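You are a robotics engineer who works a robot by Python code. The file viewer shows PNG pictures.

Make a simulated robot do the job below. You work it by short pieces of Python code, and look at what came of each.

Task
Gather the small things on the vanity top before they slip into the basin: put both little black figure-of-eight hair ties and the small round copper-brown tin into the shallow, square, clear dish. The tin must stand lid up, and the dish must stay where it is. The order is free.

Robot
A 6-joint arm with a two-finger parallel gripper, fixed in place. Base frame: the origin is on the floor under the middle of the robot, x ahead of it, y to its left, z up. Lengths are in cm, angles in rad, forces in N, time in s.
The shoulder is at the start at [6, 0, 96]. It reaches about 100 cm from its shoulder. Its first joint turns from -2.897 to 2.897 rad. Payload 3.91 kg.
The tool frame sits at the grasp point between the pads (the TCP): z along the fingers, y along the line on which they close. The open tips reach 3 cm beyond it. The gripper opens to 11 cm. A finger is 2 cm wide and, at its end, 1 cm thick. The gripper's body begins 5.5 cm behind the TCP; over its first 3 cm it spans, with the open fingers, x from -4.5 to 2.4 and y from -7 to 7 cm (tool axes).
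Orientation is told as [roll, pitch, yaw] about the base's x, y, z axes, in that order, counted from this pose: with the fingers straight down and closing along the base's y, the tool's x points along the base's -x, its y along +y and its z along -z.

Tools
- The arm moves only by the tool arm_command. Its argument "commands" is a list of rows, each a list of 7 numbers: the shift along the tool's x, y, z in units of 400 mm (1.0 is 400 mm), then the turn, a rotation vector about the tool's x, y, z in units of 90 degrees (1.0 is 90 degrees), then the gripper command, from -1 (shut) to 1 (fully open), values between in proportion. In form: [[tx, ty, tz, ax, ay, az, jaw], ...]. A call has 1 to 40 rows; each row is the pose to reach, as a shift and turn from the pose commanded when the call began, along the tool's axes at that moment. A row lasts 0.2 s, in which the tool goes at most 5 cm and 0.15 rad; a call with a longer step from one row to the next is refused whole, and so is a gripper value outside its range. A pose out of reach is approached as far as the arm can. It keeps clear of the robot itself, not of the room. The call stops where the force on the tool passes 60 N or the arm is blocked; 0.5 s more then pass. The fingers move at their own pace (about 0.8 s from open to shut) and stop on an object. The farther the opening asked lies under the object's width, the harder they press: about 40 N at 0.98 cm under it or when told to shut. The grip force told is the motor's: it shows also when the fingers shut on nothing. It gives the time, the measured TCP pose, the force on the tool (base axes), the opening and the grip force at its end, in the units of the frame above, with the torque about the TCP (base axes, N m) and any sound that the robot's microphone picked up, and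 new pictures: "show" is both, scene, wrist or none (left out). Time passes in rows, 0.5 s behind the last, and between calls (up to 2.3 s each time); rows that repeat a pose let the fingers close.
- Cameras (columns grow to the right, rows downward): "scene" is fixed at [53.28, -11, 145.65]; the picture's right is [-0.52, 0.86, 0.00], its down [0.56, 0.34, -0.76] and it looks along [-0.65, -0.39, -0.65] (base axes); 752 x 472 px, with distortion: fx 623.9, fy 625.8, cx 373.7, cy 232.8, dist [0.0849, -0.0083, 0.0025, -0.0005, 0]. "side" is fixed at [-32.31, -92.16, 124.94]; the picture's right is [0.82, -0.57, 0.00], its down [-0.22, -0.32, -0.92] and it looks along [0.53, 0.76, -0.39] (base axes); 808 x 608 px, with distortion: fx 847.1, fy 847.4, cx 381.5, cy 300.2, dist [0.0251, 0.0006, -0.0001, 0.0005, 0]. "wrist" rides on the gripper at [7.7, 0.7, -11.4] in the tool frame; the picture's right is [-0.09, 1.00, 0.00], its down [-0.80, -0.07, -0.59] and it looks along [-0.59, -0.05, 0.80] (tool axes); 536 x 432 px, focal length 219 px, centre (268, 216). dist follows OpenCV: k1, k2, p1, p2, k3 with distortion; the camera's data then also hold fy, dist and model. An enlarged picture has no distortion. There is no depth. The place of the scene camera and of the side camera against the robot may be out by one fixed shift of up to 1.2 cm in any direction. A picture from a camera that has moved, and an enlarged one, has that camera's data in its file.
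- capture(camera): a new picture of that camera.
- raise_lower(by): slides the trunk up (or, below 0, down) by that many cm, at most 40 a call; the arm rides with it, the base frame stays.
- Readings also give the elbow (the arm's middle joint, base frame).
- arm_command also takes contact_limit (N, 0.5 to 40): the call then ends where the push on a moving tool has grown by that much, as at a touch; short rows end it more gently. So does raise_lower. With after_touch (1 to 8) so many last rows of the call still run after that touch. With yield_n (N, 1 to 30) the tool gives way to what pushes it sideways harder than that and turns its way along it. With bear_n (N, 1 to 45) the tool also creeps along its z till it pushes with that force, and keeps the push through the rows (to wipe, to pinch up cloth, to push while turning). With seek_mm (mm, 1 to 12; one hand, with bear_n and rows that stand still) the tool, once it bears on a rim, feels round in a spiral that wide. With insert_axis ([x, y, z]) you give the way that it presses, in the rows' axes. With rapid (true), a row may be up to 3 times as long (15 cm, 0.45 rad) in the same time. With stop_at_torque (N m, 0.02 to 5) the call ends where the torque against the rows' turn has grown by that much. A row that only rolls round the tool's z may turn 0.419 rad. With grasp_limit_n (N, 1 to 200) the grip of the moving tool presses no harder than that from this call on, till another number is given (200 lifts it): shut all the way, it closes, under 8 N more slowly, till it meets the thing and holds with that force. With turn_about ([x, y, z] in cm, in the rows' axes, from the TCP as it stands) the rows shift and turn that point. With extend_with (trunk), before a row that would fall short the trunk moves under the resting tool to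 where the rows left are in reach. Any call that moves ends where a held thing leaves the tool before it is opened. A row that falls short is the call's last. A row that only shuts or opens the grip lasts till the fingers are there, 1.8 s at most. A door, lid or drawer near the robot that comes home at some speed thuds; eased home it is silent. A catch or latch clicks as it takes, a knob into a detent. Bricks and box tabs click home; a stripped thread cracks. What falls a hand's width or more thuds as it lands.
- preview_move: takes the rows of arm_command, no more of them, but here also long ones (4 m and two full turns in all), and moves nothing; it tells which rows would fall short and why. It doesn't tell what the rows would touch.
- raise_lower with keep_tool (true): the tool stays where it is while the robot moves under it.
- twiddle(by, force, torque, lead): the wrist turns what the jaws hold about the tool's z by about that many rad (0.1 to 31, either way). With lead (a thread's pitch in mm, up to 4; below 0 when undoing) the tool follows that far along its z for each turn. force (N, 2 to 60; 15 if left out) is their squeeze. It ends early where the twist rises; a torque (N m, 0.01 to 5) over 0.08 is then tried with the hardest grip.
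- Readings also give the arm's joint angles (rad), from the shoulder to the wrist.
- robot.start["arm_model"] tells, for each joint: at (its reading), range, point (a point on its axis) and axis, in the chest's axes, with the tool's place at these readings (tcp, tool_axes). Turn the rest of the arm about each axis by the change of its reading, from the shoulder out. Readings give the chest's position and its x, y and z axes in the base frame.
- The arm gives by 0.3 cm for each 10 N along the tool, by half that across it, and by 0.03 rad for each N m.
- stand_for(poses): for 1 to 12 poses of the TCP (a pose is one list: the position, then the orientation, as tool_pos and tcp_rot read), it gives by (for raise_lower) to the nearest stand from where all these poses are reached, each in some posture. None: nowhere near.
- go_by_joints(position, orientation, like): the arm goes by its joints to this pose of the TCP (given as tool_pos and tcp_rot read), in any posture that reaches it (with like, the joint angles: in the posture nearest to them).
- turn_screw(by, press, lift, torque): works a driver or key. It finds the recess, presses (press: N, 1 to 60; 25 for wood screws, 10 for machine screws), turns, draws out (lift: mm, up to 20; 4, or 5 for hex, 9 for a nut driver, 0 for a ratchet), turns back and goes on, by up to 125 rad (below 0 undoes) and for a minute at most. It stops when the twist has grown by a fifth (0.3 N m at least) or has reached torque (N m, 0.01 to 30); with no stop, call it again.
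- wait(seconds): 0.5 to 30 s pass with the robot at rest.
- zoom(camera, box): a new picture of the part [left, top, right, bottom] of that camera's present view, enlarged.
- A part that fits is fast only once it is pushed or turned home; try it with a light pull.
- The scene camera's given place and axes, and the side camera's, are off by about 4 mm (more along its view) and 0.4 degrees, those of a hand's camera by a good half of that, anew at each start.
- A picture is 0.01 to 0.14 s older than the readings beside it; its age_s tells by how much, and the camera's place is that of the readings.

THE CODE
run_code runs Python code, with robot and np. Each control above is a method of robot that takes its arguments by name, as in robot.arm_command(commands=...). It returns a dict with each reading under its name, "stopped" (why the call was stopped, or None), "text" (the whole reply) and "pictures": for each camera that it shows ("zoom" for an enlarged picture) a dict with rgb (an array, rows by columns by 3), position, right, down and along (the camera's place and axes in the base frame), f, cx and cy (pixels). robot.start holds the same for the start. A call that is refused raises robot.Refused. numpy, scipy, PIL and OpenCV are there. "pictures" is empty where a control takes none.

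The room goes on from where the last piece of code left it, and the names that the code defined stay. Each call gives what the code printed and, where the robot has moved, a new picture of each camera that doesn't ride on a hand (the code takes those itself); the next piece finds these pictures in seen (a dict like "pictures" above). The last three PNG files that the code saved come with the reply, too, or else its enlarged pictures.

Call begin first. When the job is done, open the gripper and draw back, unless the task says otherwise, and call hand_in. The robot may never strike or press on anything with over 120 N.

Request:
begin()

```text
The code runs in /workdir/runs/start0.
time: 0.0
tool_pos: [-13.68, -33.25, 111.8]
tcp_rot: [0.002, -0.002, -0.001]
contact_force: [1.0, -0.3, 0.2]
wrist_torque: [0.02, 0.0, -0.01]
opening: 11.02
grip_force: 0.0
joint angles: [1.936, 0.168, 0.0, 1.456, 0.0, 1.518, -1.936]
elbow: [5.2, -2.12, 139.34]
trunk travel left (down, up): [-37.5, 16.5]
chest position: [-0.07, -0.11, 95.9]
chest axes: [[1.0, 0.0004, 0.0009], [-0.0004, 1.0, 0.0009], [-0.0009, -0.0009, 1.0]]
at 0 s; pictures: scene, side
```

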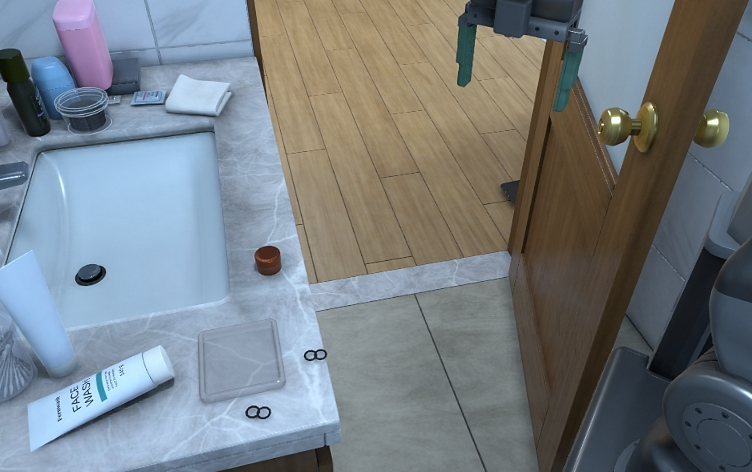

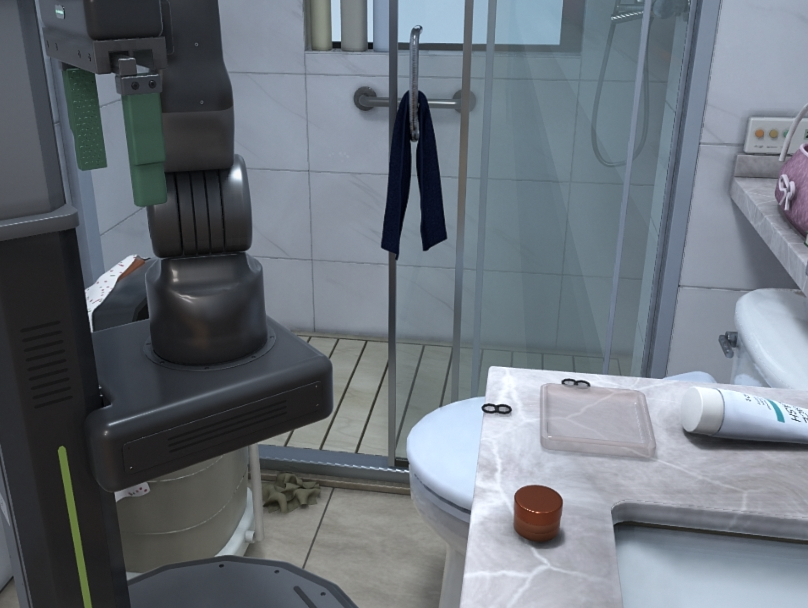

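```python
print(robot.start.keys())
for k,v in robot.start.items():
    if k!='pictures': print(k, v)
for k,p in robot.start['pictures'].items():
    print(k,{a:b for a,b in p.items() if a!='rgb'})
z1=robot.zoom(camera='scene',box=[180,230,360,440])
z2=robot.zoom(camera='side',box=[460,350,680,560])
```

```text
dict_keys(['stopped', 'text', 'time', 'tool_pos', 'tcp_rot', 'contact_force', 'wrist_torque', 'opening', 'grip_force', 'joint angles', 'elbow', 'trunk travel left (down, up)', 'chest position', 'chest axes', 'pictures', 'arm_model'])
stopped None
text time: 0.0
tool_pos: [-13.68, -33.25, 111.8]
tcp_rot: [0.002, -0.002, -0.001]
contact_force: [1.0, -0.3, 0.2]
wrist_torque: [0.02, 0.0, -0.01]
opening: 11.02
grip_force: 0.0
joint angles: [1.936, 0.168, 0.0, 1.456, 0.0, 1.518, -1.936]
elbow: [5.2, -2.12, 139.34]
trunk travel left (down, up): [-37.5, 16.5]
chest position: [-0.07, -0.11, 95.9]
chest axes: [[1.0, 0.0004, 0.0009], [-0.0004, 1.0, 0.0009], [-0.0009, -0.0009, 1.0]]
time 0.0
tool_pos [-13.68, -33.25, 111.8]
tcp_rot [0.002, -0.002, -0.001]
contact_force [1.0, -0.3, 0.2]
wrist_torque [0.02, 0.0, -0.01]
opening 11.02
grip_force 0.0
joint angles [1.936, 0.168, 0.0, 1.456, 0.0, 1.518, -1.936]
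elbow [5.2, -2.12, 139.34]
trunk travel left (down, up) [-37.5, 16.5]
chest position [-0.07, -0.11, 95.9]
chest axes [[1.0, 0.0004, 0.0009], [-0.0004, 1.0, 0.0009], [-0.0009, -0.0009, 1.0]]
arm_model {'at': [1.93487, 0.16825, 0.0, 1.45526, 0.0, 1.51809, -1.9354], 'range': [[-2.86234, 2.86234], [-1.46608, 2.05949], [0.0, 0.0], [0.03491, 2.6529], [-2.86234, 2.86234], [-2.00713, 2.00713], [-3.00197, 3.00197]], 'point': [[6.07, 0.07, -17.99], [6.09, 0.08, 0.01], [5.33, -1.93, 12.73], [5.32, -2.0, 43.24], [1.31, -12.51, 37.65], [-13.48, -33.04, 36.39], [-13.49, -33.04, 29.39]], 'axis': [[-0.0009, -0.0009, -1.0], [0.9344, -0.3562, -0.0006], [0.0, 0.0, 0.0], [0.9344, -0.3562, -0.0006], [-0.3557, -0.9332, -0.0516], [0.9344, -0.3562, -0.0006], [-0.001, -0.0008, -1.0]], 'slides': [False, False, False, False, False, False, False], 'tcp': [-13.5, -33.05, 15.89], 'tool_axes': [[-1.0, -0.0004, 0.001], [-0.0004, 1.0, -0.0008], [-0.001, -0.0008, -1.0]]}
scene {'position': array([ 53.28, -11.  , 145.65]), 'right': array([-0.517,  0.856,  0.   ]), 'down': array([ 0.5551,  0.3352, -0.7613]), 'along': array([-0.6517, -0.3935, -0.6484]), 'f': 623.9, 'cx': 373.7, 'cy': 232.8, 'fy': 625.8, 'dist': array([ 0.0849, -0.0083,  0.0025, -0.0005,  0.    ]), 'model': 'radial', 'age_s': 0.112}
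wrist {'position': array([-21.51, -32.59, 123.28]), 'right': array([ 0.0867,  0.9962, -0.    ]), 'down': array([ 0.8002, -0.0695,  0.5956]), 'along': array([ 0.5935, -0.0517, -0.8032]), 'f': 219.1, 'cx': 268.0, 'cy': 216.0, 'age_s': 0.102}
side {'position': array([-32.31, -92.16, 124.94]), 'right': array([ 0.8206, -0.5715,  0.    ]), 'down': array([-0.2207, -0.3169, -0.9224]), 'along': array([ 0.5271,  0.757 , -0.3862]), 'f': 847.1, 'cx': 381.5, 'cy': 300.2, 'fy': 847.4, 'dist': array([ 0.0251,  0.0006, -0.0001,  0.0005,  0.    ]), 'model': 'radial', 'age_s': 0.088}
at 0 s; pictures: 002_zoom.png, 003_zoom.png
```

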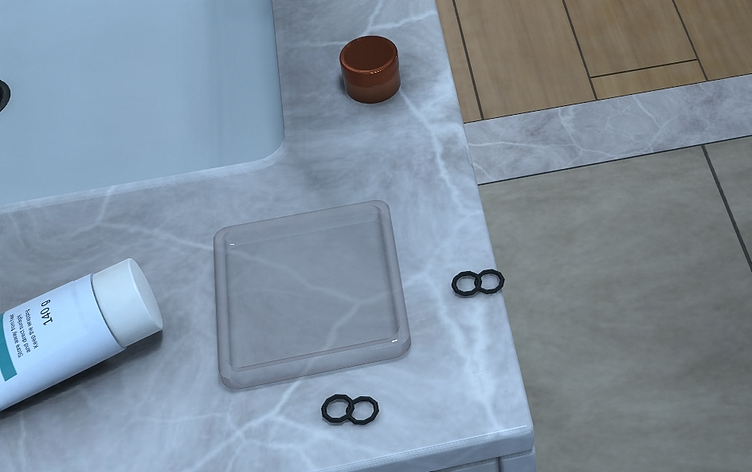

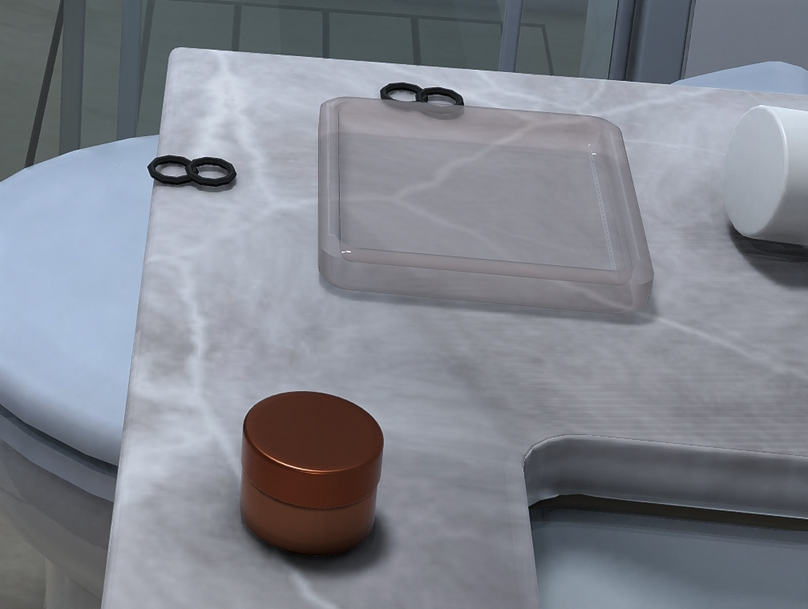

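```python
import cv2
from scipy.spatial.transform import Rotation as R
from PIL import Image
def ray(p,u,v):
    fx=p['f']; fy=p.get('fy',fx)
    if p.get('dist') is not None and np.any(p['dist']):
        K=np.array([[fx,0,p['cx']],[0,fy,p['cy']],[0,0,1.]])
        x,y=cv2.undistortPoints(np.array([[[u,v]]],float),K,np.array(p['dist'],float))[0,0]
    else:
        x=(u-p['cx'])/fx; y=(v-p['cy'])/fy
    d=np.array(p['along'])+x*np.array(p['right'])+y*np.array(p['down'])
    return np.array(p['position'],float), d/np.linalg.norm(d)
def tri(*rs):
    A=np.zeros((3,3));b=np.zeros(3)
    for o,d in rs:
        M=np.eye(3)-np.outer(d,d);A+=M;b+=M@o
    x=np.linalg.solve(A,b)
    return x,[round(float(np.linalg.norm((np.eye(3)-np.outer(d,d))@(x-o))),2) for o,d in rs]
def onz(p,u,v,z):
    o,d=ray(p,u,v); return o+d*(z-o[2])/d[2]
def proj(p,X):
    v=np.array(X,float)-p['position']
    c=np.array([v@p['right'],v@p['down'],v@p['along']])
    x,y=c[:2]/c[2]
    if p.get('dist') is not None:
        k1,k2,p1,p2,k3=p['dist']; r=x*x+y*y; s=1+k1*r+k2*r*r+k3*r**3
        x,y=x*s+2*p1*x*y+p2*(r+2*x*x), y*s+p1*(r+2*y*y)+2*p2*x*y
    return np.array([p['cx']+p['f']*x,p['cy']+p.get('fy',p['f'])*y])
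a=z1['pictures']['zoom'];b=z2['pictures']['zoom']
print({k:v for k,v in a.items() if k!='rgb'})
print({k:v for k,v in b.items() if k!='rgb'})
np.set_printoptions(precision=2,suppress=True)
for n,pa,pb in [('tin top',(369,53),(313,431)),('tieA ring edge',(490,281),(172,168)),('tieA ring in',(466,283),(212,172)),('tieB r1',(363,409),(402,93)),('tieB r2',(337,408),(441,97)),('corner',(533,428),(173,48)),
 ('dish1',(386,203),(322,256)),('dish2',(216,230),(648,283)),('dish3',(224,378),(616,119)),('dish4',(408,346),(324,100))]:
    print(n,tri(ray(a,*pa),ray(b,*pb)))
```

```text
{'position': array([ 53.28, -11.  , 145.65]), 'right': array([-0.517,  0.856,  0.   ]), 'down': array([ 0.5551,  0.3352, -0.7613]), 'along': array([-0.6517, -0.3935, -0.6484]), 'f': 1420.0, 'cx': 609.9, 'cy': 6.6, 'age_s': 0.112}
{'position': array([-32.31, -92.16, 124.94]), 'right': array([ 0.8206, -0.5715,  0.    ]), 'down': array([-0.2207, -0.3169, -0.9224]), 'along': array([ 0.5271,  0.757 , -0.3862]), 'f': 2464.0, 'cx': -142.4, 'cy': -144.4, 'age_s': 0.088}
tin top (array([  6.4 , -56.43,  87.76]), [0.07, 0.07])
tieA ring edge (array([ 15.28, -41.42,  85.29]), [0.01, 0.01])
tieA ring in (array([ 16.09, -42.41,  85.35]), [0.01, 0.01])
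tieB r1 (array([ 25.01, -42.17,  85.34]), [0.06, 0.06])
tieB r2 (array([ 25.69, -43.26,  85.46]), [0.04, 0.04])
corner (array([ 21.39, -34.63,  84.93]), [0.02, 0.02])
dish1 (array([ 14.36, -49.  ,  86.22]), [0.02, 0.02])
dish2 (array([ 20.79, -55.57,  86.4 ]), [0.03, 0.03])
dish3 (array([ 27.72, -48.66,  86.42]), [0.04, 0.04])
dish4 (array([ 21.33, -42.11,  86.18]), [0.06, 0.06])
at 0 s; pictures: none, as the robot has not moved
```

```python
R0=np.diag([-1.,1,-1])
def Rof(rpy): return R.from_euler('xyz',rpy).as_matrix()@R0
S={'r':robot.start,'jaw':1.0}
def cur():
    r=S['r']; return np.array(r['tool_pos'],float),Rof(r['tcp_rot'])
def jaw_of(w): return float(np.clip(w/11*2-1,-1,1))
def rows_to(pos,rpy,jaw=None,step=3.0,astep=0.1,hold=1,smooth=True):
    p,Rc=cur(); Rt=Rof(rpy)
    d=Rc.T@(np.array(pos,float)-p); rv=R.from_matrix(Rc.T@Rt).as_rotvec()
    n=int(max(1,np.ceil(np.linalg.norm(d)/step),np.ceil(np.linalg.norm(rv)/astep)))
    if jaw is None: jaw=S['jaw']
    ts=np.arange(1,n+1)/n
    if smooth and n>=4:
        n2=int(np.ceil(n*1.3)); t=np.arange(1,n2+1)/n2; ts=0.5*t+0.5*(0.5-0.5*np.cos(np.pi*t))
    rows=[list(d*t/40)+list(rv*t/(np.pi/2))+[jaw] for t in ts]
    rows+= [rows[-1]]*hold
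    return [[float(x) for x in r] for r in rows]
def rep(r):
    print('t',r['time'],'pos',r['tool_pos'],'rot',r['tcp_rot'],'F',r['contact_force'],'T',r['wrist_torque'],'open',r['opening'],'gf',r['grip_force'],'stop',r['stopped'])
    for l in r['text'].split('\n'):
        if not any(l.startswith(k) for k in ['time','tool_pos','tcp_rot','contact_force','wrist_torque','opening','grip_force','joint angles','elbow','trunk','chest']): print('  >',l)
def move(pos,rpy,jaw=None,step=3.0,astep=0.1,hold=1,smooth=True,**kw):
    rows=rows_to(pos,rpy,jaw,step,astep,hold,smooth)
    r=robot.arm_command(commands=rows,**kw); S['r']=r
    if jaw is not None: S['jaw']=jaw
    rep(r); return r
def save(p,name,scale=1):
    im=Image.fromarray(p['rgb'])
    if scale!=1: im=im.resize((int(im.width*scale),int(im.height*scale)),Image.LANCZOS)
    im.save(name)
w=robot.capture(camera='wrist')['pictures']['wrist']; save(w,'w.png',2)
print(robot.preview_move(commands=rows_to([15,-46,108],[0,0,-np.pi/4]))['text'])
print(robot.stand_for(poses=[[15.7,-41.9,88,0,0,-0.78],[25.3,-42.7,88,0,0,-0.78],[6.4,-56.4,88,0,0,-0.78],[21,-48.8,100,0,0,-0.78]])['text'])
```

```text
every row is in reach
by: 0.0
at 0 s; pictures: scene, side, w.png
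```

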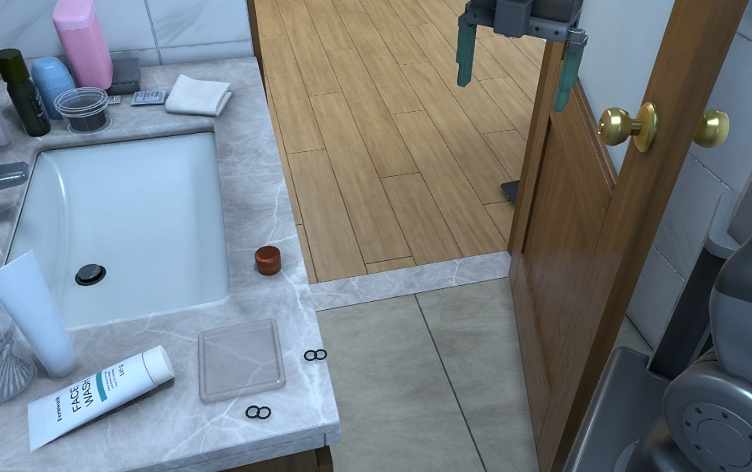

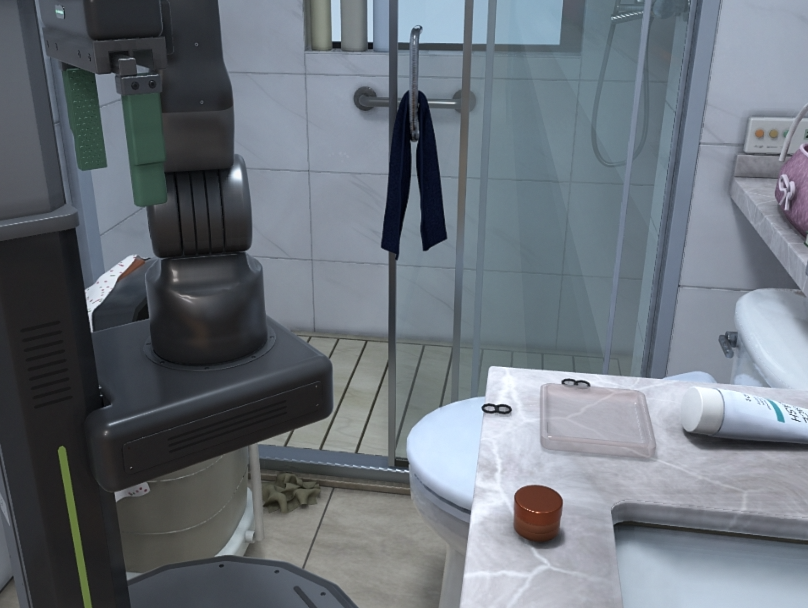

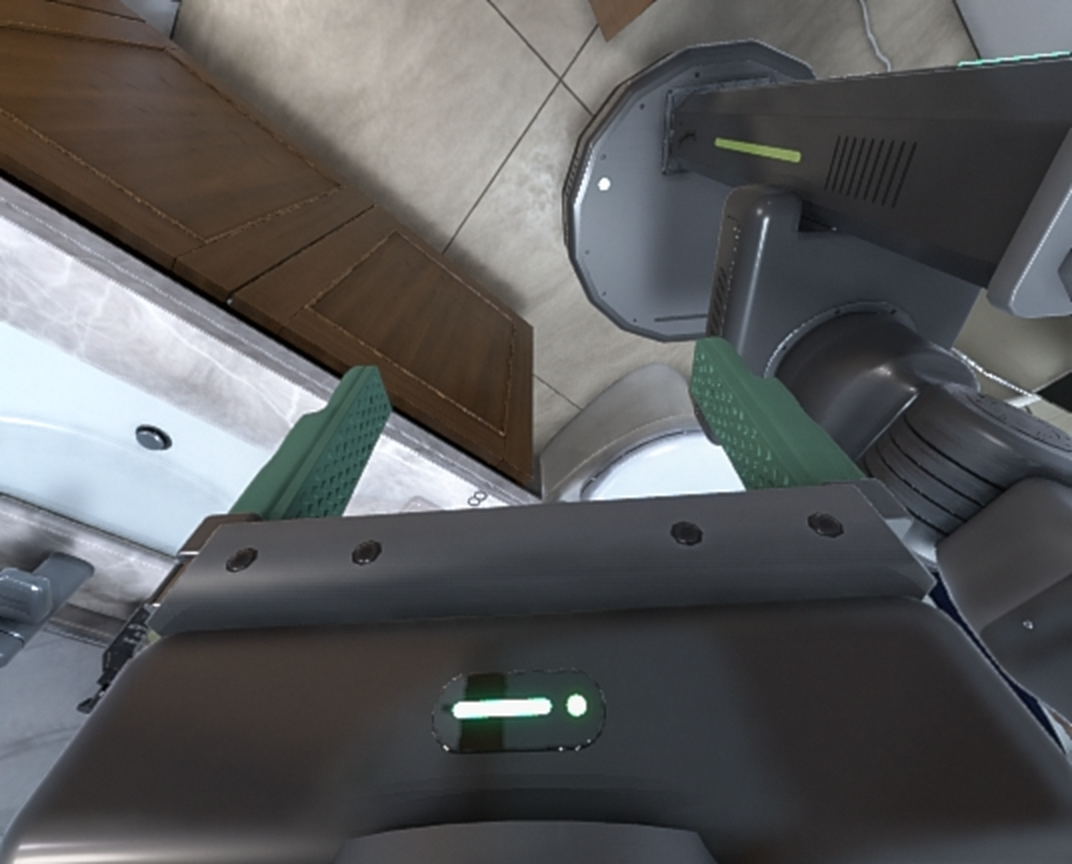

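```python
Y=-np.pi/4
r=move([2,-44,110],[0,0,Y/2])
r=move([19,-47,100],[0,0,Y],hold=3)
print(r['joint angles'])
w1=robot.capture(camera='wrist')['pictures']['wrist']; save(w1,'w.png',2)
```

```text
t 3.2 pos [2.22, -44.08, 110.06] rot [0.001, 0.0, -0.39] F [0.1, 0.2, -0.8] T [-0.01, 0.04, 0.0] open 11.02 gf 0.0 stop None
  > joints allow a turn about the tool's z of: [4.014, -1.745]
t 5.9 pos [18.97, -46.92, 100.02] rot [-0.005, 0.001, -0.782] F [-0.6, -0.1, -0.9] T [-0.02, 0.01, -0.01] open 11.02 gf 0.0 stop None
  > mean force: [0.31, -0.09, -0.37]
  > joints allow a turn about the tool's z of: [3.316, -2.618]
[1.161, 0.476, 0.0, 1.408, -0.007, 1.253, -0.377]
at 6 s; pictures: scene, side, w.png
```

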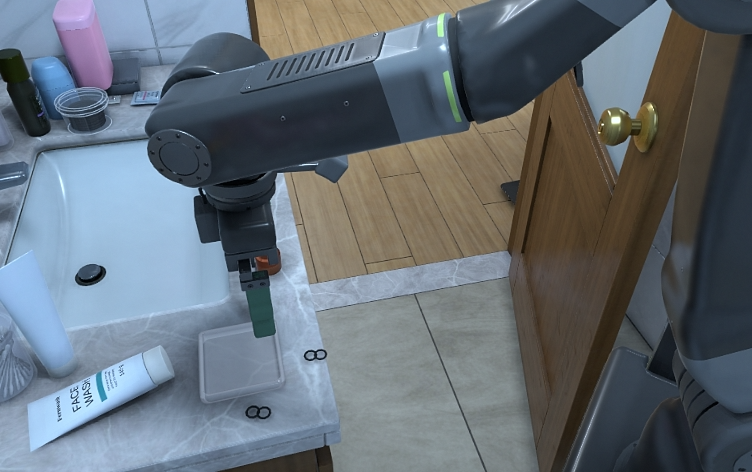

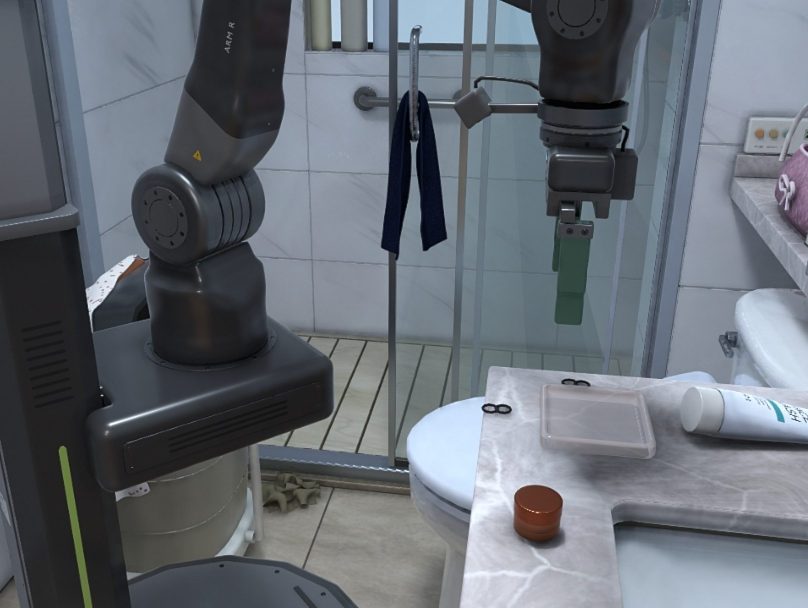

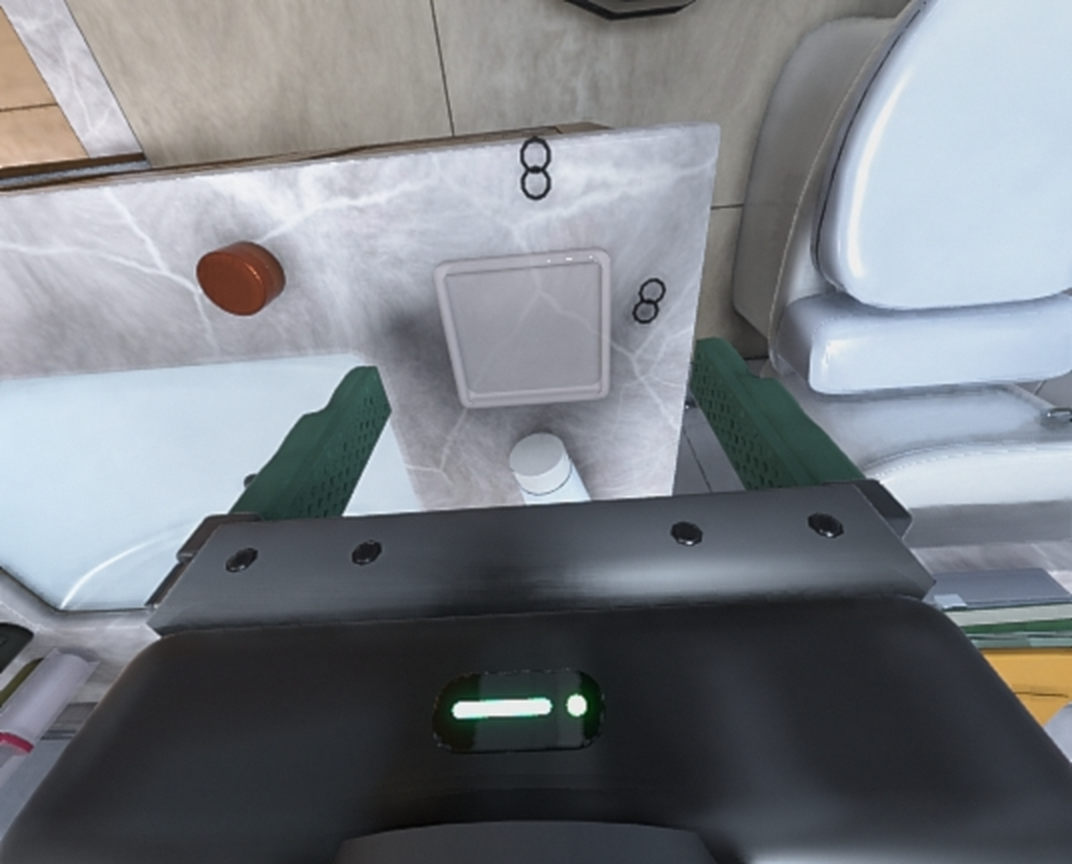

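```python
for n,p in [('A1',(536,153)),('A2',(536,184)),('B1',(653,290)),('B2',(645,311)),('corner',(719,124))]:
    print(n,onz(w1,p[0]/2-0.25,p[1]/2-0.25,85.25))
print('tin',onz(w1,231/2,283/2,87.75))
for p in [(434,264),(462,408),(609,399),(610,247)]: print(onz(w1,p[0]/2,p[1]/2,86.2))
wz1=robot.zoom(camera='wrist',box=[205,50,365,215])['pictures']['zoom']; save(wz1,'wz.png')
r=move([10,-51,92],[0,0,Y],jaw=-1,hold=4)
w2=robot.capture(camera='wrist')['pictures']['wrist']; save(w2,'w.png',2)
```

```text
A1 [ 15.16 -42.35  85.25]
A2 [ 16.04 -43.41  85.25]
B1 [ 25.   -43.15  85.25]
B2 [ 25.61 -44.33  85.25]
corner [ 21.24 -35.66  85.25]
tin [  6.3  -57.39  87.75]
[ 14.16 -50.01  86.2 ]
[ 20.83 -56.99  86.2 ]
[ 28.04 -49.92  86.2 ]
[ 21.05 -43.02  86.2 ]
t 8.2 pos [9.9, -50.86, 91.96] rot [0.001, 0.005, -0.789] F [0.3, -0.4, -0.1] T [0.03, -0.02, 0.01] open 0.0 gf 29.2 stop None
  > mean force: [-0.17, -0.17, 0.15]
  > joints allow a turn about the tool's z of: [3.491, -2.443]
at 8 s; pictures: scene, side, wz.png, w.png
```

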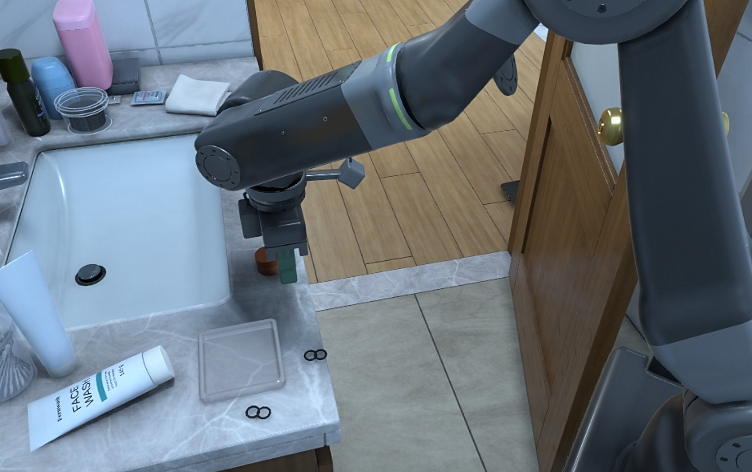

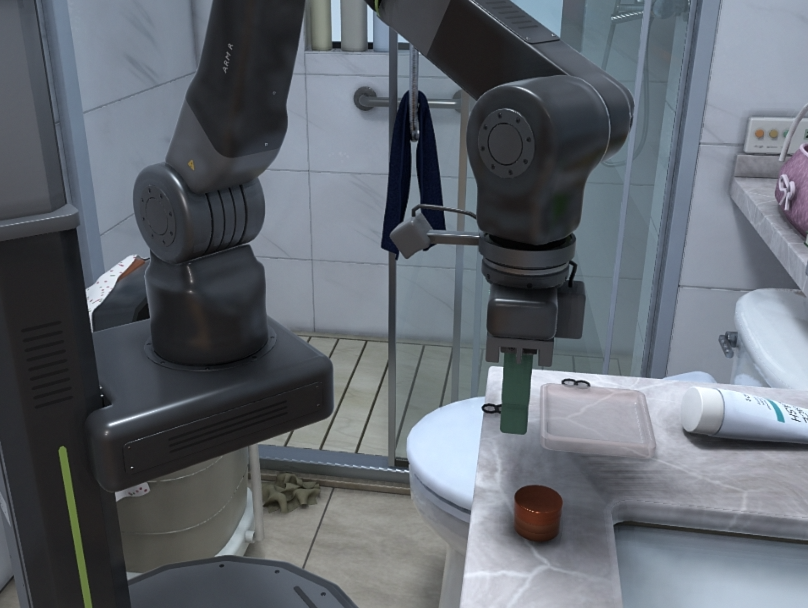

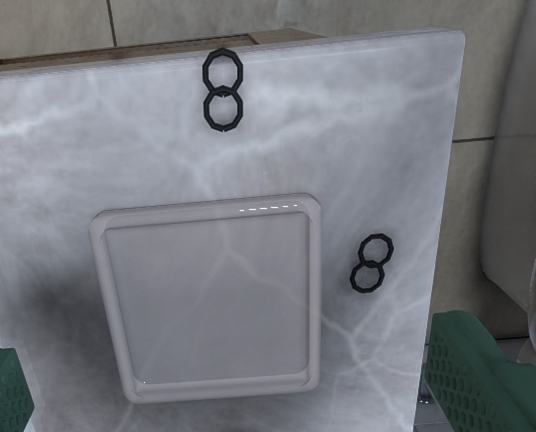

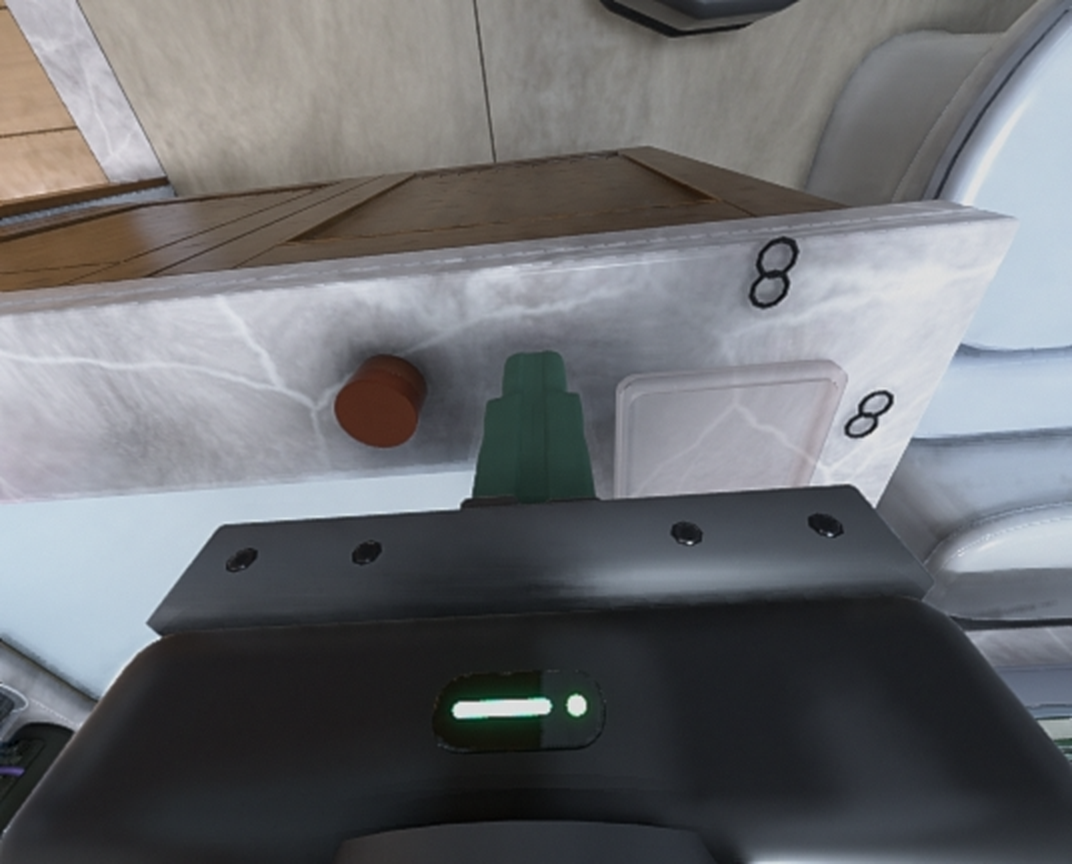

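```python
def h(p): return (p[0]/2-0.25,p[1]/2-0.25)
for n,p,q in [('A1',(536,153),(777,256)),('A2',(536,184),(770,290)),('B1',(653,290),(876,404)),('B2',(645,311),(862,425)),('corner',(719,124),(1019,216)),('tin',(231,283),(376,409))]:
    print(n,tri(ray(w1,*h(p)),ray(w2,*h(q))))
r=move([10,-51.5,89.6],[0,0,Y],hold=1)
r=move([10,-51.5,86.8],[0,0,Y],step=0.12,smooth=False,contact_limit=3)
r=robot.wait(seconds=0.6); S['r']=r; rep(r)
zs=robot.zoom(camera='scene',box=[230,240,356,340])['pictures']['zoom']; save(zs,'zs.png')
zd=robot.zoom(camera='side',box=[450,400,590,510])['pictures']['zoom']; save(zd,'zd.png')
w3=robot.capture(camera='wrist')['pictures']['wrist']; save(w3,'w.png',2)
```

```text
A1 (array([ 15.13, -42.29,  85.49]), [0.05, 0.05])
A2 (array([ 15.98, -43.28,  85.7 ]), [0.09, 0.09])
B1 (array([ 24.84, -43.07,  85.57]), [0.05, 0.05])
B2 (array([ 25.36, -44.16,  85.75]), [0.11, 0.11])
corner (array([ 21.26, -35.5 ,  84.98]), [0.12, 0.12])
tin (array([  6.25, -57.37,  87.55]), [0.12, 0.12])
t 9.1 pos [10.03, -51.57, 89.6] rot [0.001, -0.007, -0.79] F [0.1, 0.0, 0.2] T [0.0, -0.01, 0.02] open 0.0 gf 29.7 stop None
  > joints allow a turn about the tool's z of: [3.491, -2.443]
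t 12.7 pos [10.01, -51.46, 87.97] rot [0.001, -0.005, -0.79] F [0.1, 0.5, 0.1] T [-0.03, 0.01, 0.01] open 0.0 gf 29.5 stop stopped in row 16: the force on the tool changed by as much as was asked; the commanded pose now lies on the row's line, as far along as the tool got
  > joints allow a turn about the tool's z of: [3.491, -2.443]
  > stopped in row 16: the force on the tool changed by as much as was asked; the commanded pose now lies on the row's line, as far along as the tool got
t 13.3 pos [10.0, -51.51, 87.97] rot [0.001, -0.005, -0.79] F [0.3, -0.5, 1.6] T [0.05, 0.05, -0.03] open 0.0 gf 29.8 stop None
  > mean force: [0.39, 0.94, 1.1]
at 13 s; pictures: scene, side, zs.png, zd.png, w.png
```

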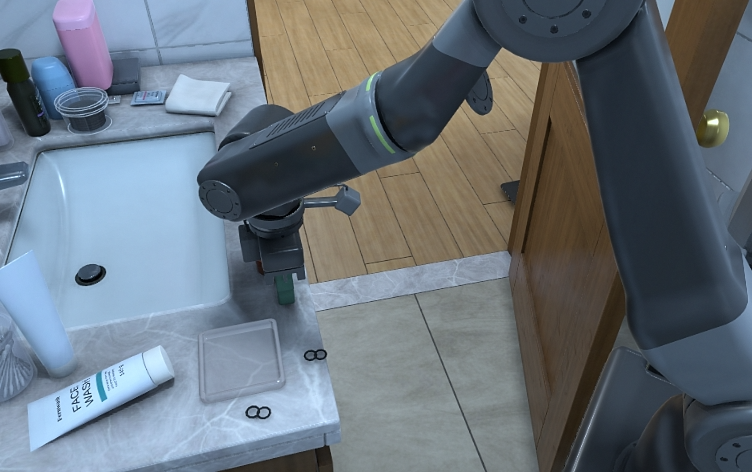

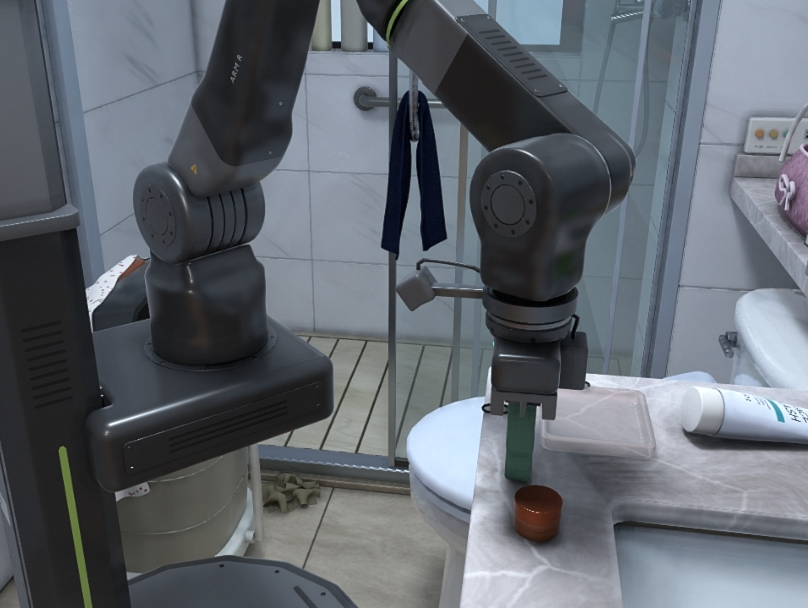

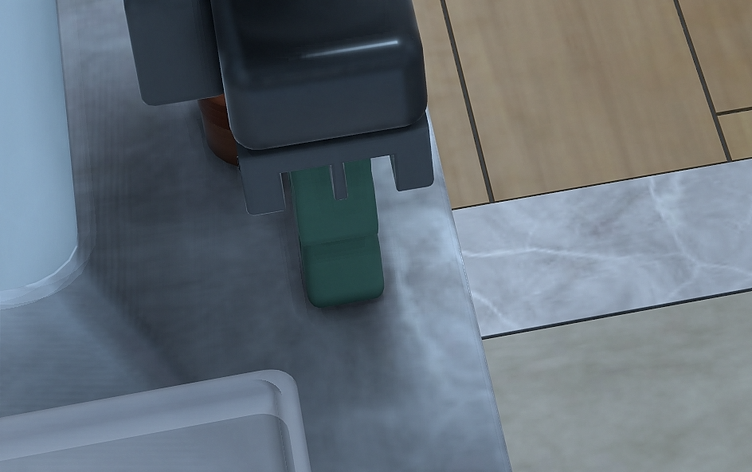

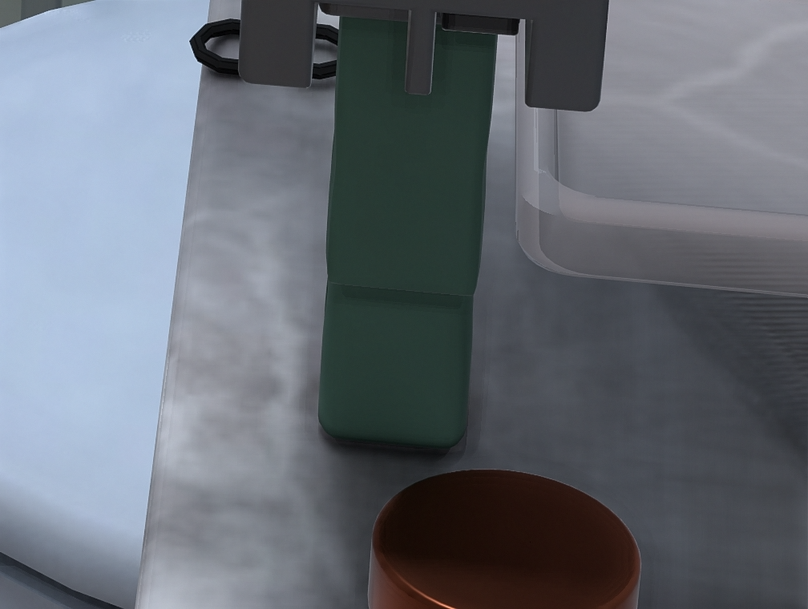

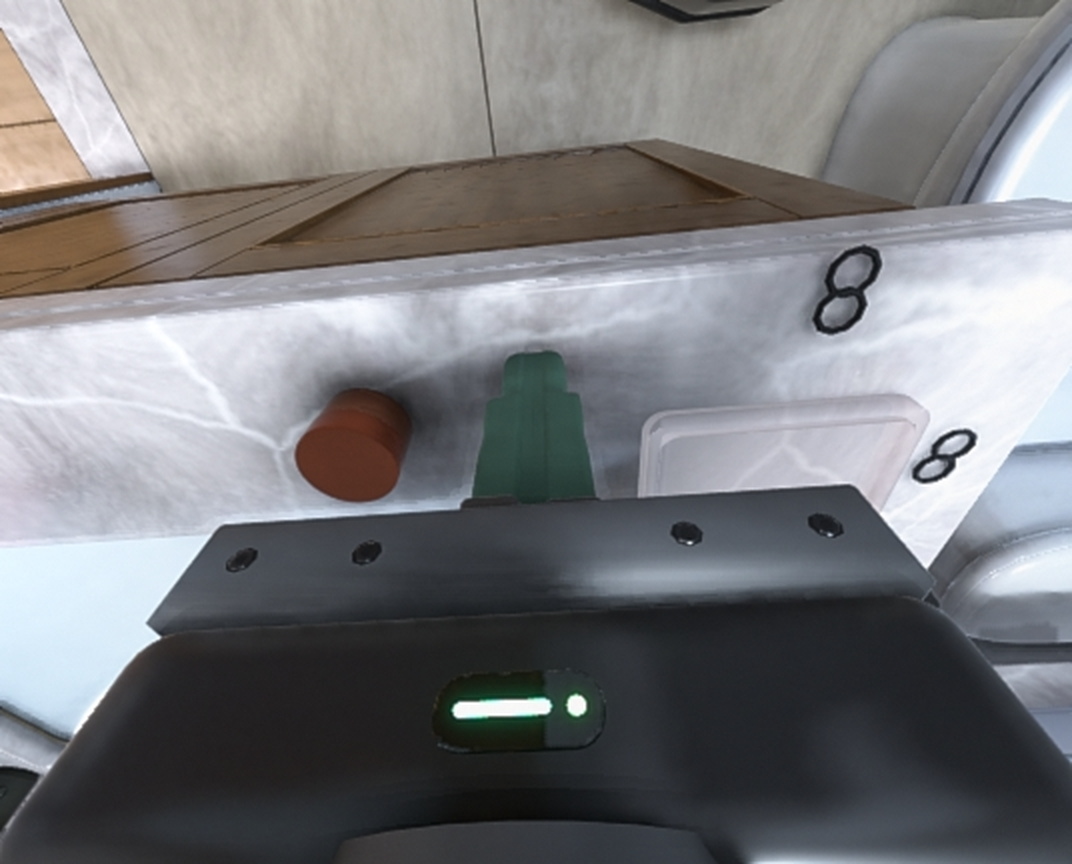

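```python
ZT=87.97
p,Rc=cur()
for t in [(1,0,3),(1,1,3),(1,-1,3),(1,0,2.8)]: print(t,proj(w3,p+Rc@np.array(t))*2)
for t in [(0,1,3),(1,1,3),(-1,1,3)]: print('scene',t,proj(zs,p+Rc@np.array(t)))
for t in [(0,-1,3),(1,-1,3),(-1,-1,3)]: print('side',t,proj(zd,p+Rc@np.array(t)))
for n,q in [('A1',(855,269)),('A2',(840,311)),('B1',(955,444)),('B2',(935,468))]:
    print(n,onz(w3,*h(q),85.2))
print('tin',onz(w3,*h((350,459)),87.6))
r=move([10,-51.5,93],[0,0,Y],step=1.5)
YA=-0.87
r=move([15.6,-42.85,92],[0,0,YA],jaw=jaw_of(3.2),step=2,hold=4)
w4=robot.zoom(camera='wrist',box=[208,120,328,230])['pictures']['zoom']; save(w4,'wz.png',1.6)
```

```text
(1, 0, 3) [535.03 342.91]
(1, 1, 3) [563.1  340.66]
(1, -1, 3) [507.15 345.16]
(1, 0, 2.8) [535.02 345.35]
scene (0, 1, 3) [324.8  296.44]
scene (1, 1, 3) [360.47 290.4 ]
scene (-1, 1, 3) [288.98 302.51]
side (0, -1, 3) [424.43 492.45]
side (1, -1, 3) [354.25 485.33]
side (-1, -1, 3) [494.96 499.61]
A1 [ 15.37 -42.32  85.2 ]
A2 [ 16.32 -43.31  85.2 ]
B1 [ 25.38 -43.14  85.2 ]
B2 [ 26.13 -44.21  85.2 ]
tin [  6.32 -57.39  87.6 ]
t 15.0 pos [10.08, -51.47, 92.83] rot [0.003, 0.006, -0.779] F [-1.0, -0.2, -1.1] T [0.0, 0.04, -0.01] open 0.0 gf 29.7 stop None
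  > joints allow a turn about the tool's z of: [3.491, -2.443]
t 17.4 pos [15.39, -42.93, 92.2] rot [-0.004, -0.008, -0.87] F [-0.6, 0.8, -0.5] T [0.01, 0.01, -0.04] open 3.22 gf 0.0 stop None
  > mean force: [0.5, 0.07, -0.36]
  > joints allow a turn about the tool's z of: [3.316, -2.618]
at 17 s; pictures: scene, side, wz.png
```

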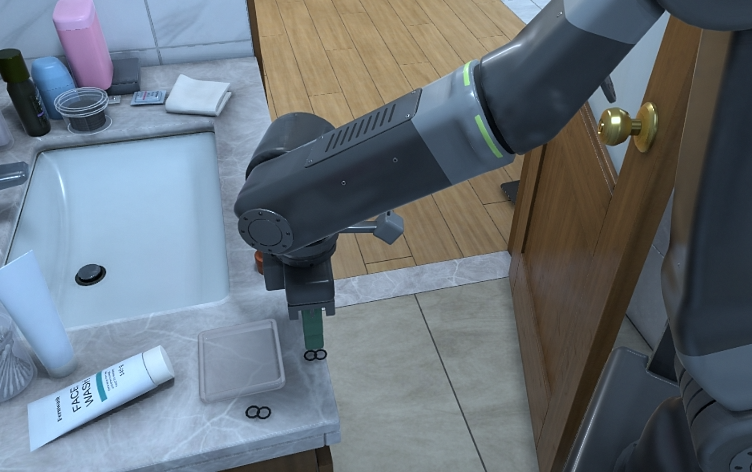

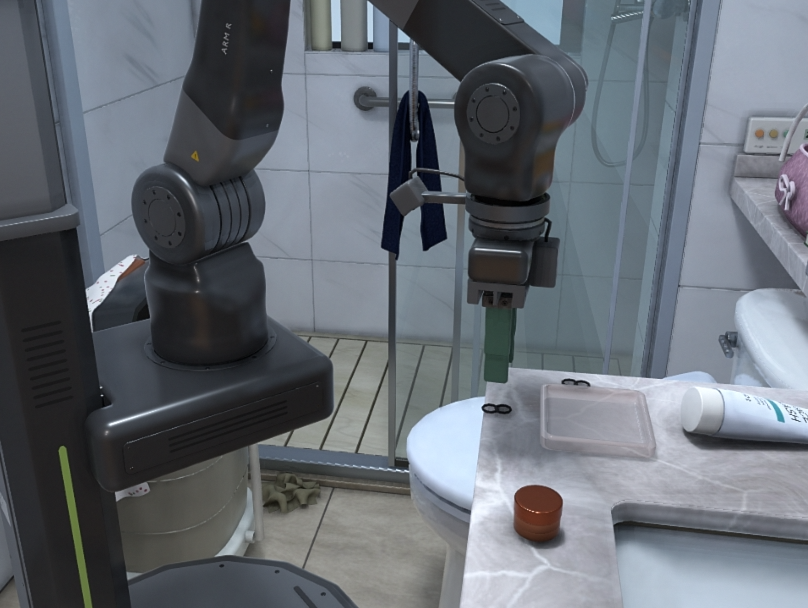

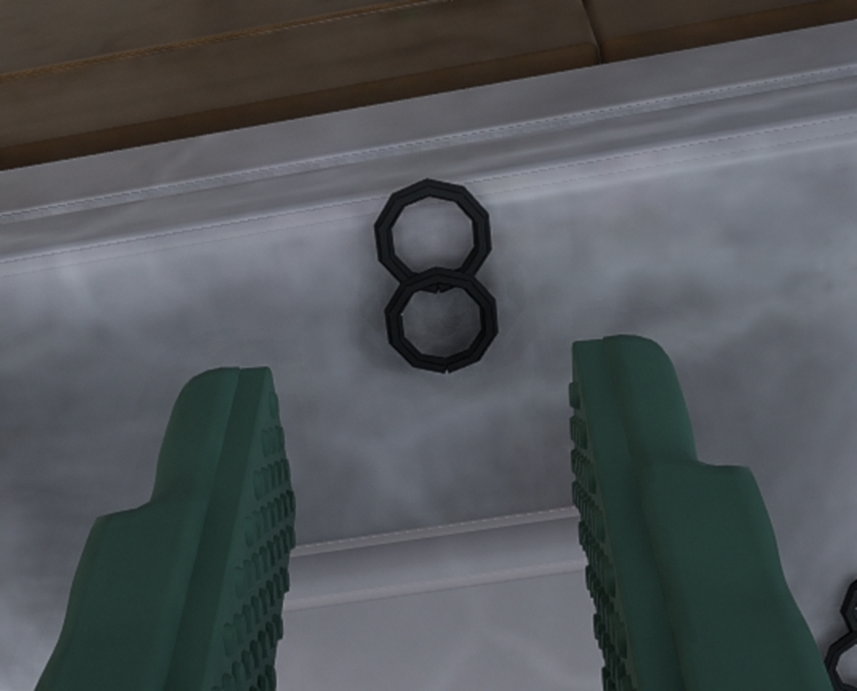

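```python
def intool(X):
    p,Rc=cur(); return Rc.T@(np.array(X)-p)
def g(q,s=1.6): return (q[0]/s,q[1]/s)
p,Rc=cur()
for n,q in [('A1',(432.5,233)),('A2',(441,320)),('top',(428,180)),('bot',(446,373)),('l',(385,320)),('r',(498,320))]:
    X=onz(w4,*g(q),85.2); print(n,X,intool(X))
for n,q in [('fl',(270,367)),('fr',(573,342))]:
    X=onz(w4,*g(q),p[2]-2.9); print(n,X,intool(X))
def still(n=3,**kw):
    r=robot.arm_command(commands=[[0,0,0,0,0,0,S['jaw']]]*n,**kw); S['r']=r; return r
r=move([15.65,-42.85,89.0],[0,0,YA],step=1.0,hold=3)
w5=robot.zoom(camera='wrist',box=[208,120,328,230])['pictures']['zoom']; save(w5,'wz.png',1.6)
zs=robot.zoom(camera='scene',box=[250,300,376,400])['pictures']['zoom']; save(zs,'zs.png')
zd=robot.zoom(camera='side',box=[440,350,580,455])['pictures']['zoom']; save(zd,'zd.png')
```

```text
A1 [ 15.06 -42.53  85.2 ] [0.57 0.03 7.  ]
A2 [ 15.92 -43.53  85.2 ] [-0.74  0.05  7.01]
top [ 14.58 -41.96  85.2 ] [1.32 0.04 6.99]
bot [ 16.47 -44.18  85.2 ] [-1.6   0.05  7.01]
l [ 15.26 -44.    85.2 ] [-0.68 -0.76  7.01]
r [ 16.59 -43.05  85.2 ] [-0.81  0.87  7.  ]
fl [ 13.52 -43.58  89.3 ] [ 0.73 -1.84  2.9 ]
fr [ 16.17 -41.32  89.3 ] [0.75 1.65 2.89]
t 19.3 pos [15.87, -42.69, 88.93] rot [-0.001, 0.005, -0.869] F [0.2, -0.9, -0.3] T [0.02, -0.03, 0.0] open 3.22 gf 0.0 stop None
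  > mean force: [-0.12, -0.35, -0.55]
  > joints allow a turn about the tool's z of: [3.316, -2.618]
at 19 s; pictures: scene, side, wz.png, zs.png, zd.png
```

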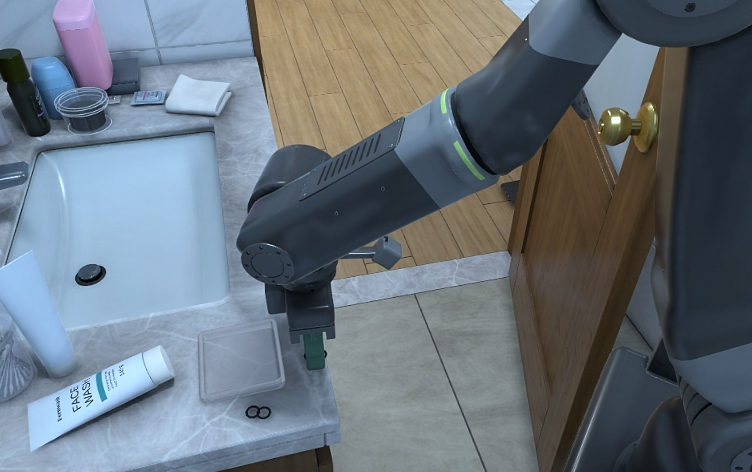

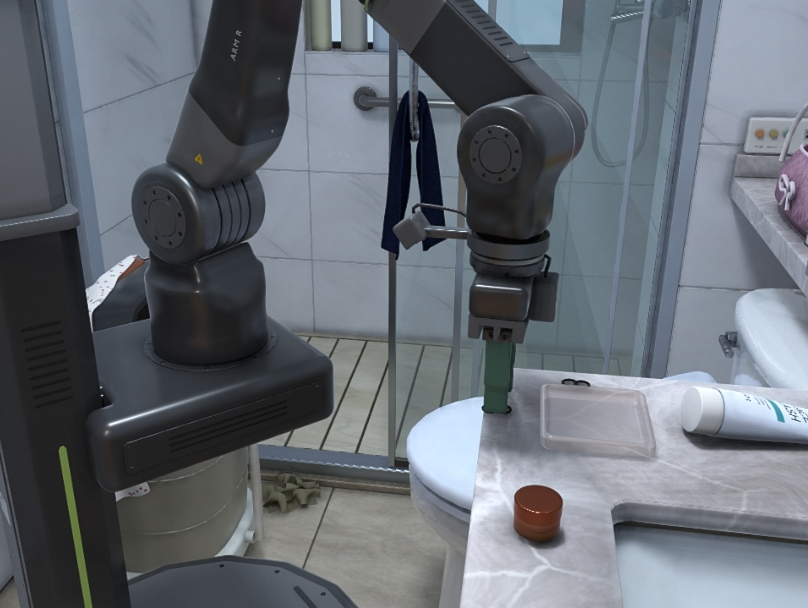

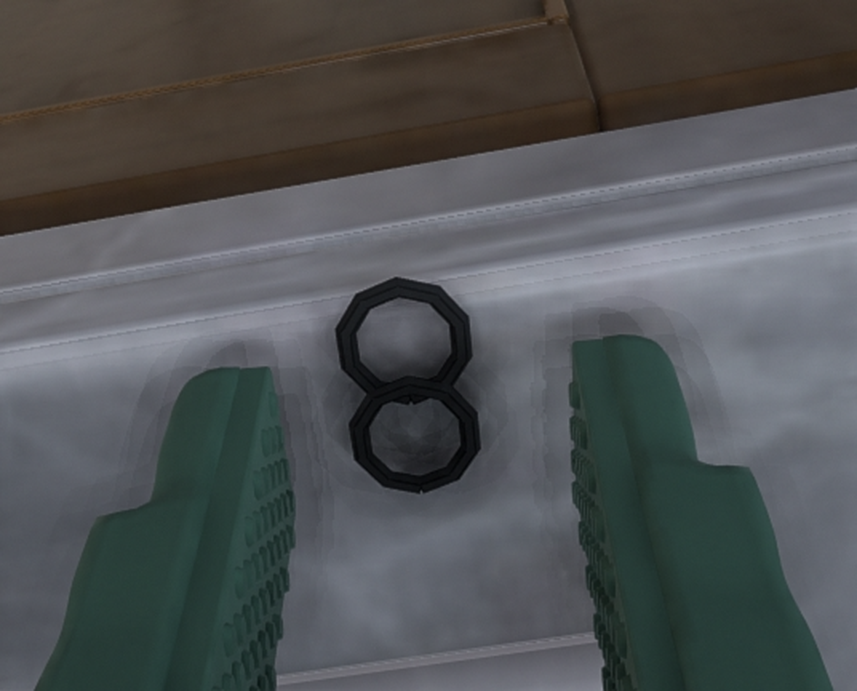

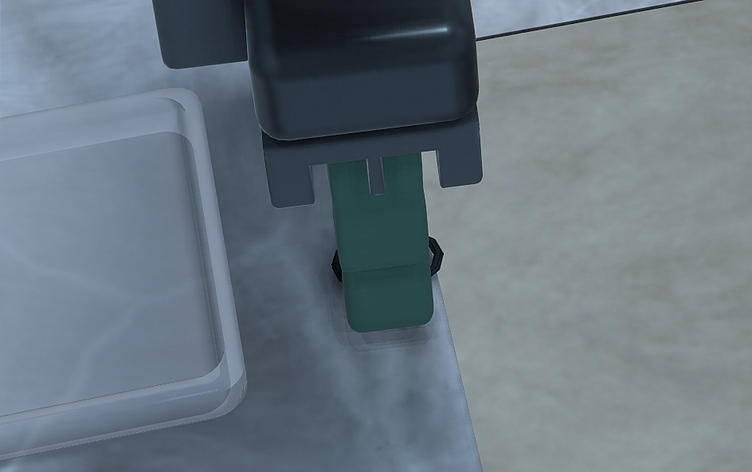

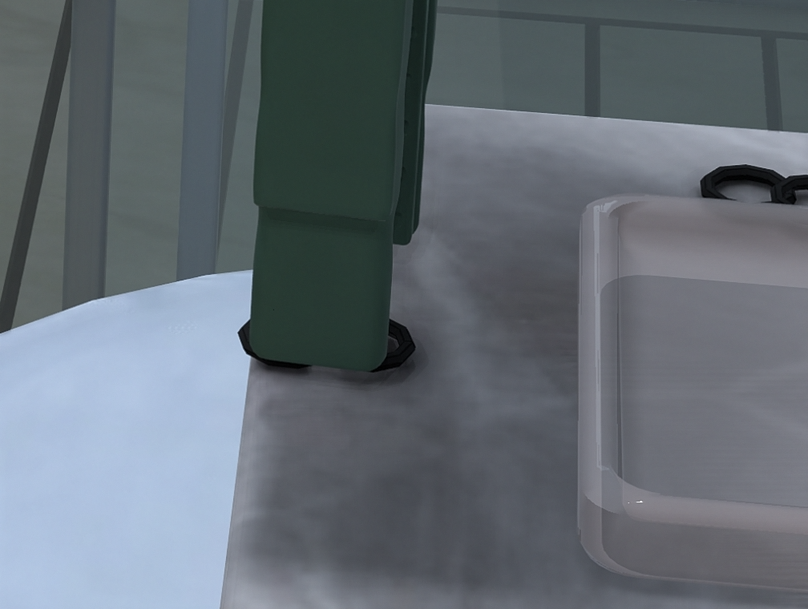

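```python
def rel(d,jaw=None,step=0.5,hold=1,rv=(0,0,0),**kw):
    d=np.array(d,float); rv=np.array(rv,float)
    n=int(max(1,np.ceil(np.linalg.norm(d)/step),np.ceil(np.linalg.norm(rv)/0.1)))
    if jaw is None: jaw=S['jaw']
    rows=[[float(x) for x in list(d*(i+1)/n/40)+list(rv*(i+1)/n/(np.pi/2))+[jaw]] for i in range(n)]
    rows+=[rows[-1]]*hold
    r=robot.arm_command(commands=rows,**kw); S['r']=r; S['jaw']=jaw; rep(r); return r
for n,q in [('A1',(404,339)),('A2',(415,436))]:
    X=onz(w5,*g(q),85.2); print(n,X,intool(X))
r=rel([0,-0.15,0.4],jaw=jaw_of(2.7),hold=3)
r=rel([0,0,1.0],step=0.07,contact_limit=2.5)
r=robot.wait(seconds=0.6); S['r']=r; rep(r)
w5=robot.zoom(camera='wrist',box=[208,120,328,230])['pictures']['zoom']; save(w5,'wz.png',1.6)
zd=robot.zoom(camera='side',box=[440,350,580,455])['pictures']['zoom']; save(zd,'zd.png')
```

```text
A1 [ 15.15 -42.52  85.2 ] [ 0.58 -0.43  3.73]
A2 [ 16.02 -43.53  85.2 ] [-0.76 -0.42  3.73]
t 20.2 pos [15.55, -42.71, 88.6] rot [0.001, 0.005, -0.869] F [-0.3, -0.7, -0.6] T [0.02, 0.04, -0.01] open 2.7 gf 0.0 stop None
  > mean force: [-0.34, 0.16, -0.1]
  > joints allow a turn about the tool's z of: [3.316, -2.618]
t 23.2 pos [15.73, -42.84, 87.9] rot [0.001, 0.005, -0.867] F [0.3, 0.0, 0.4] T [0.05, -0.02, -0.01] open 2.68 gf 0.2 stop stopped in row 13: the force on the tool changed by as much as was asked; the commanded pose now lies on the row's line, as far along as the tool got
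  > joints allow a turn about the tool's z of: [3.316, -2.618]
  > stopped in row 13: the force on the tool changed by as much as was asked; the commanded pose now lies on the row's line, as far along as the tool got
t 23.9 pos [15.72, -42.86, 87.89] rot [0.001, 0.005, -0.867] F [-0.8, -0.1, 0.1] T [-0.02, -0.02, 0.0] open 2.69 gf 0.1 stop None
  > mean force: [0.42, 0.23, 0.36]
at 24 s; pictures: scene, side, wz.png, zd.png
```

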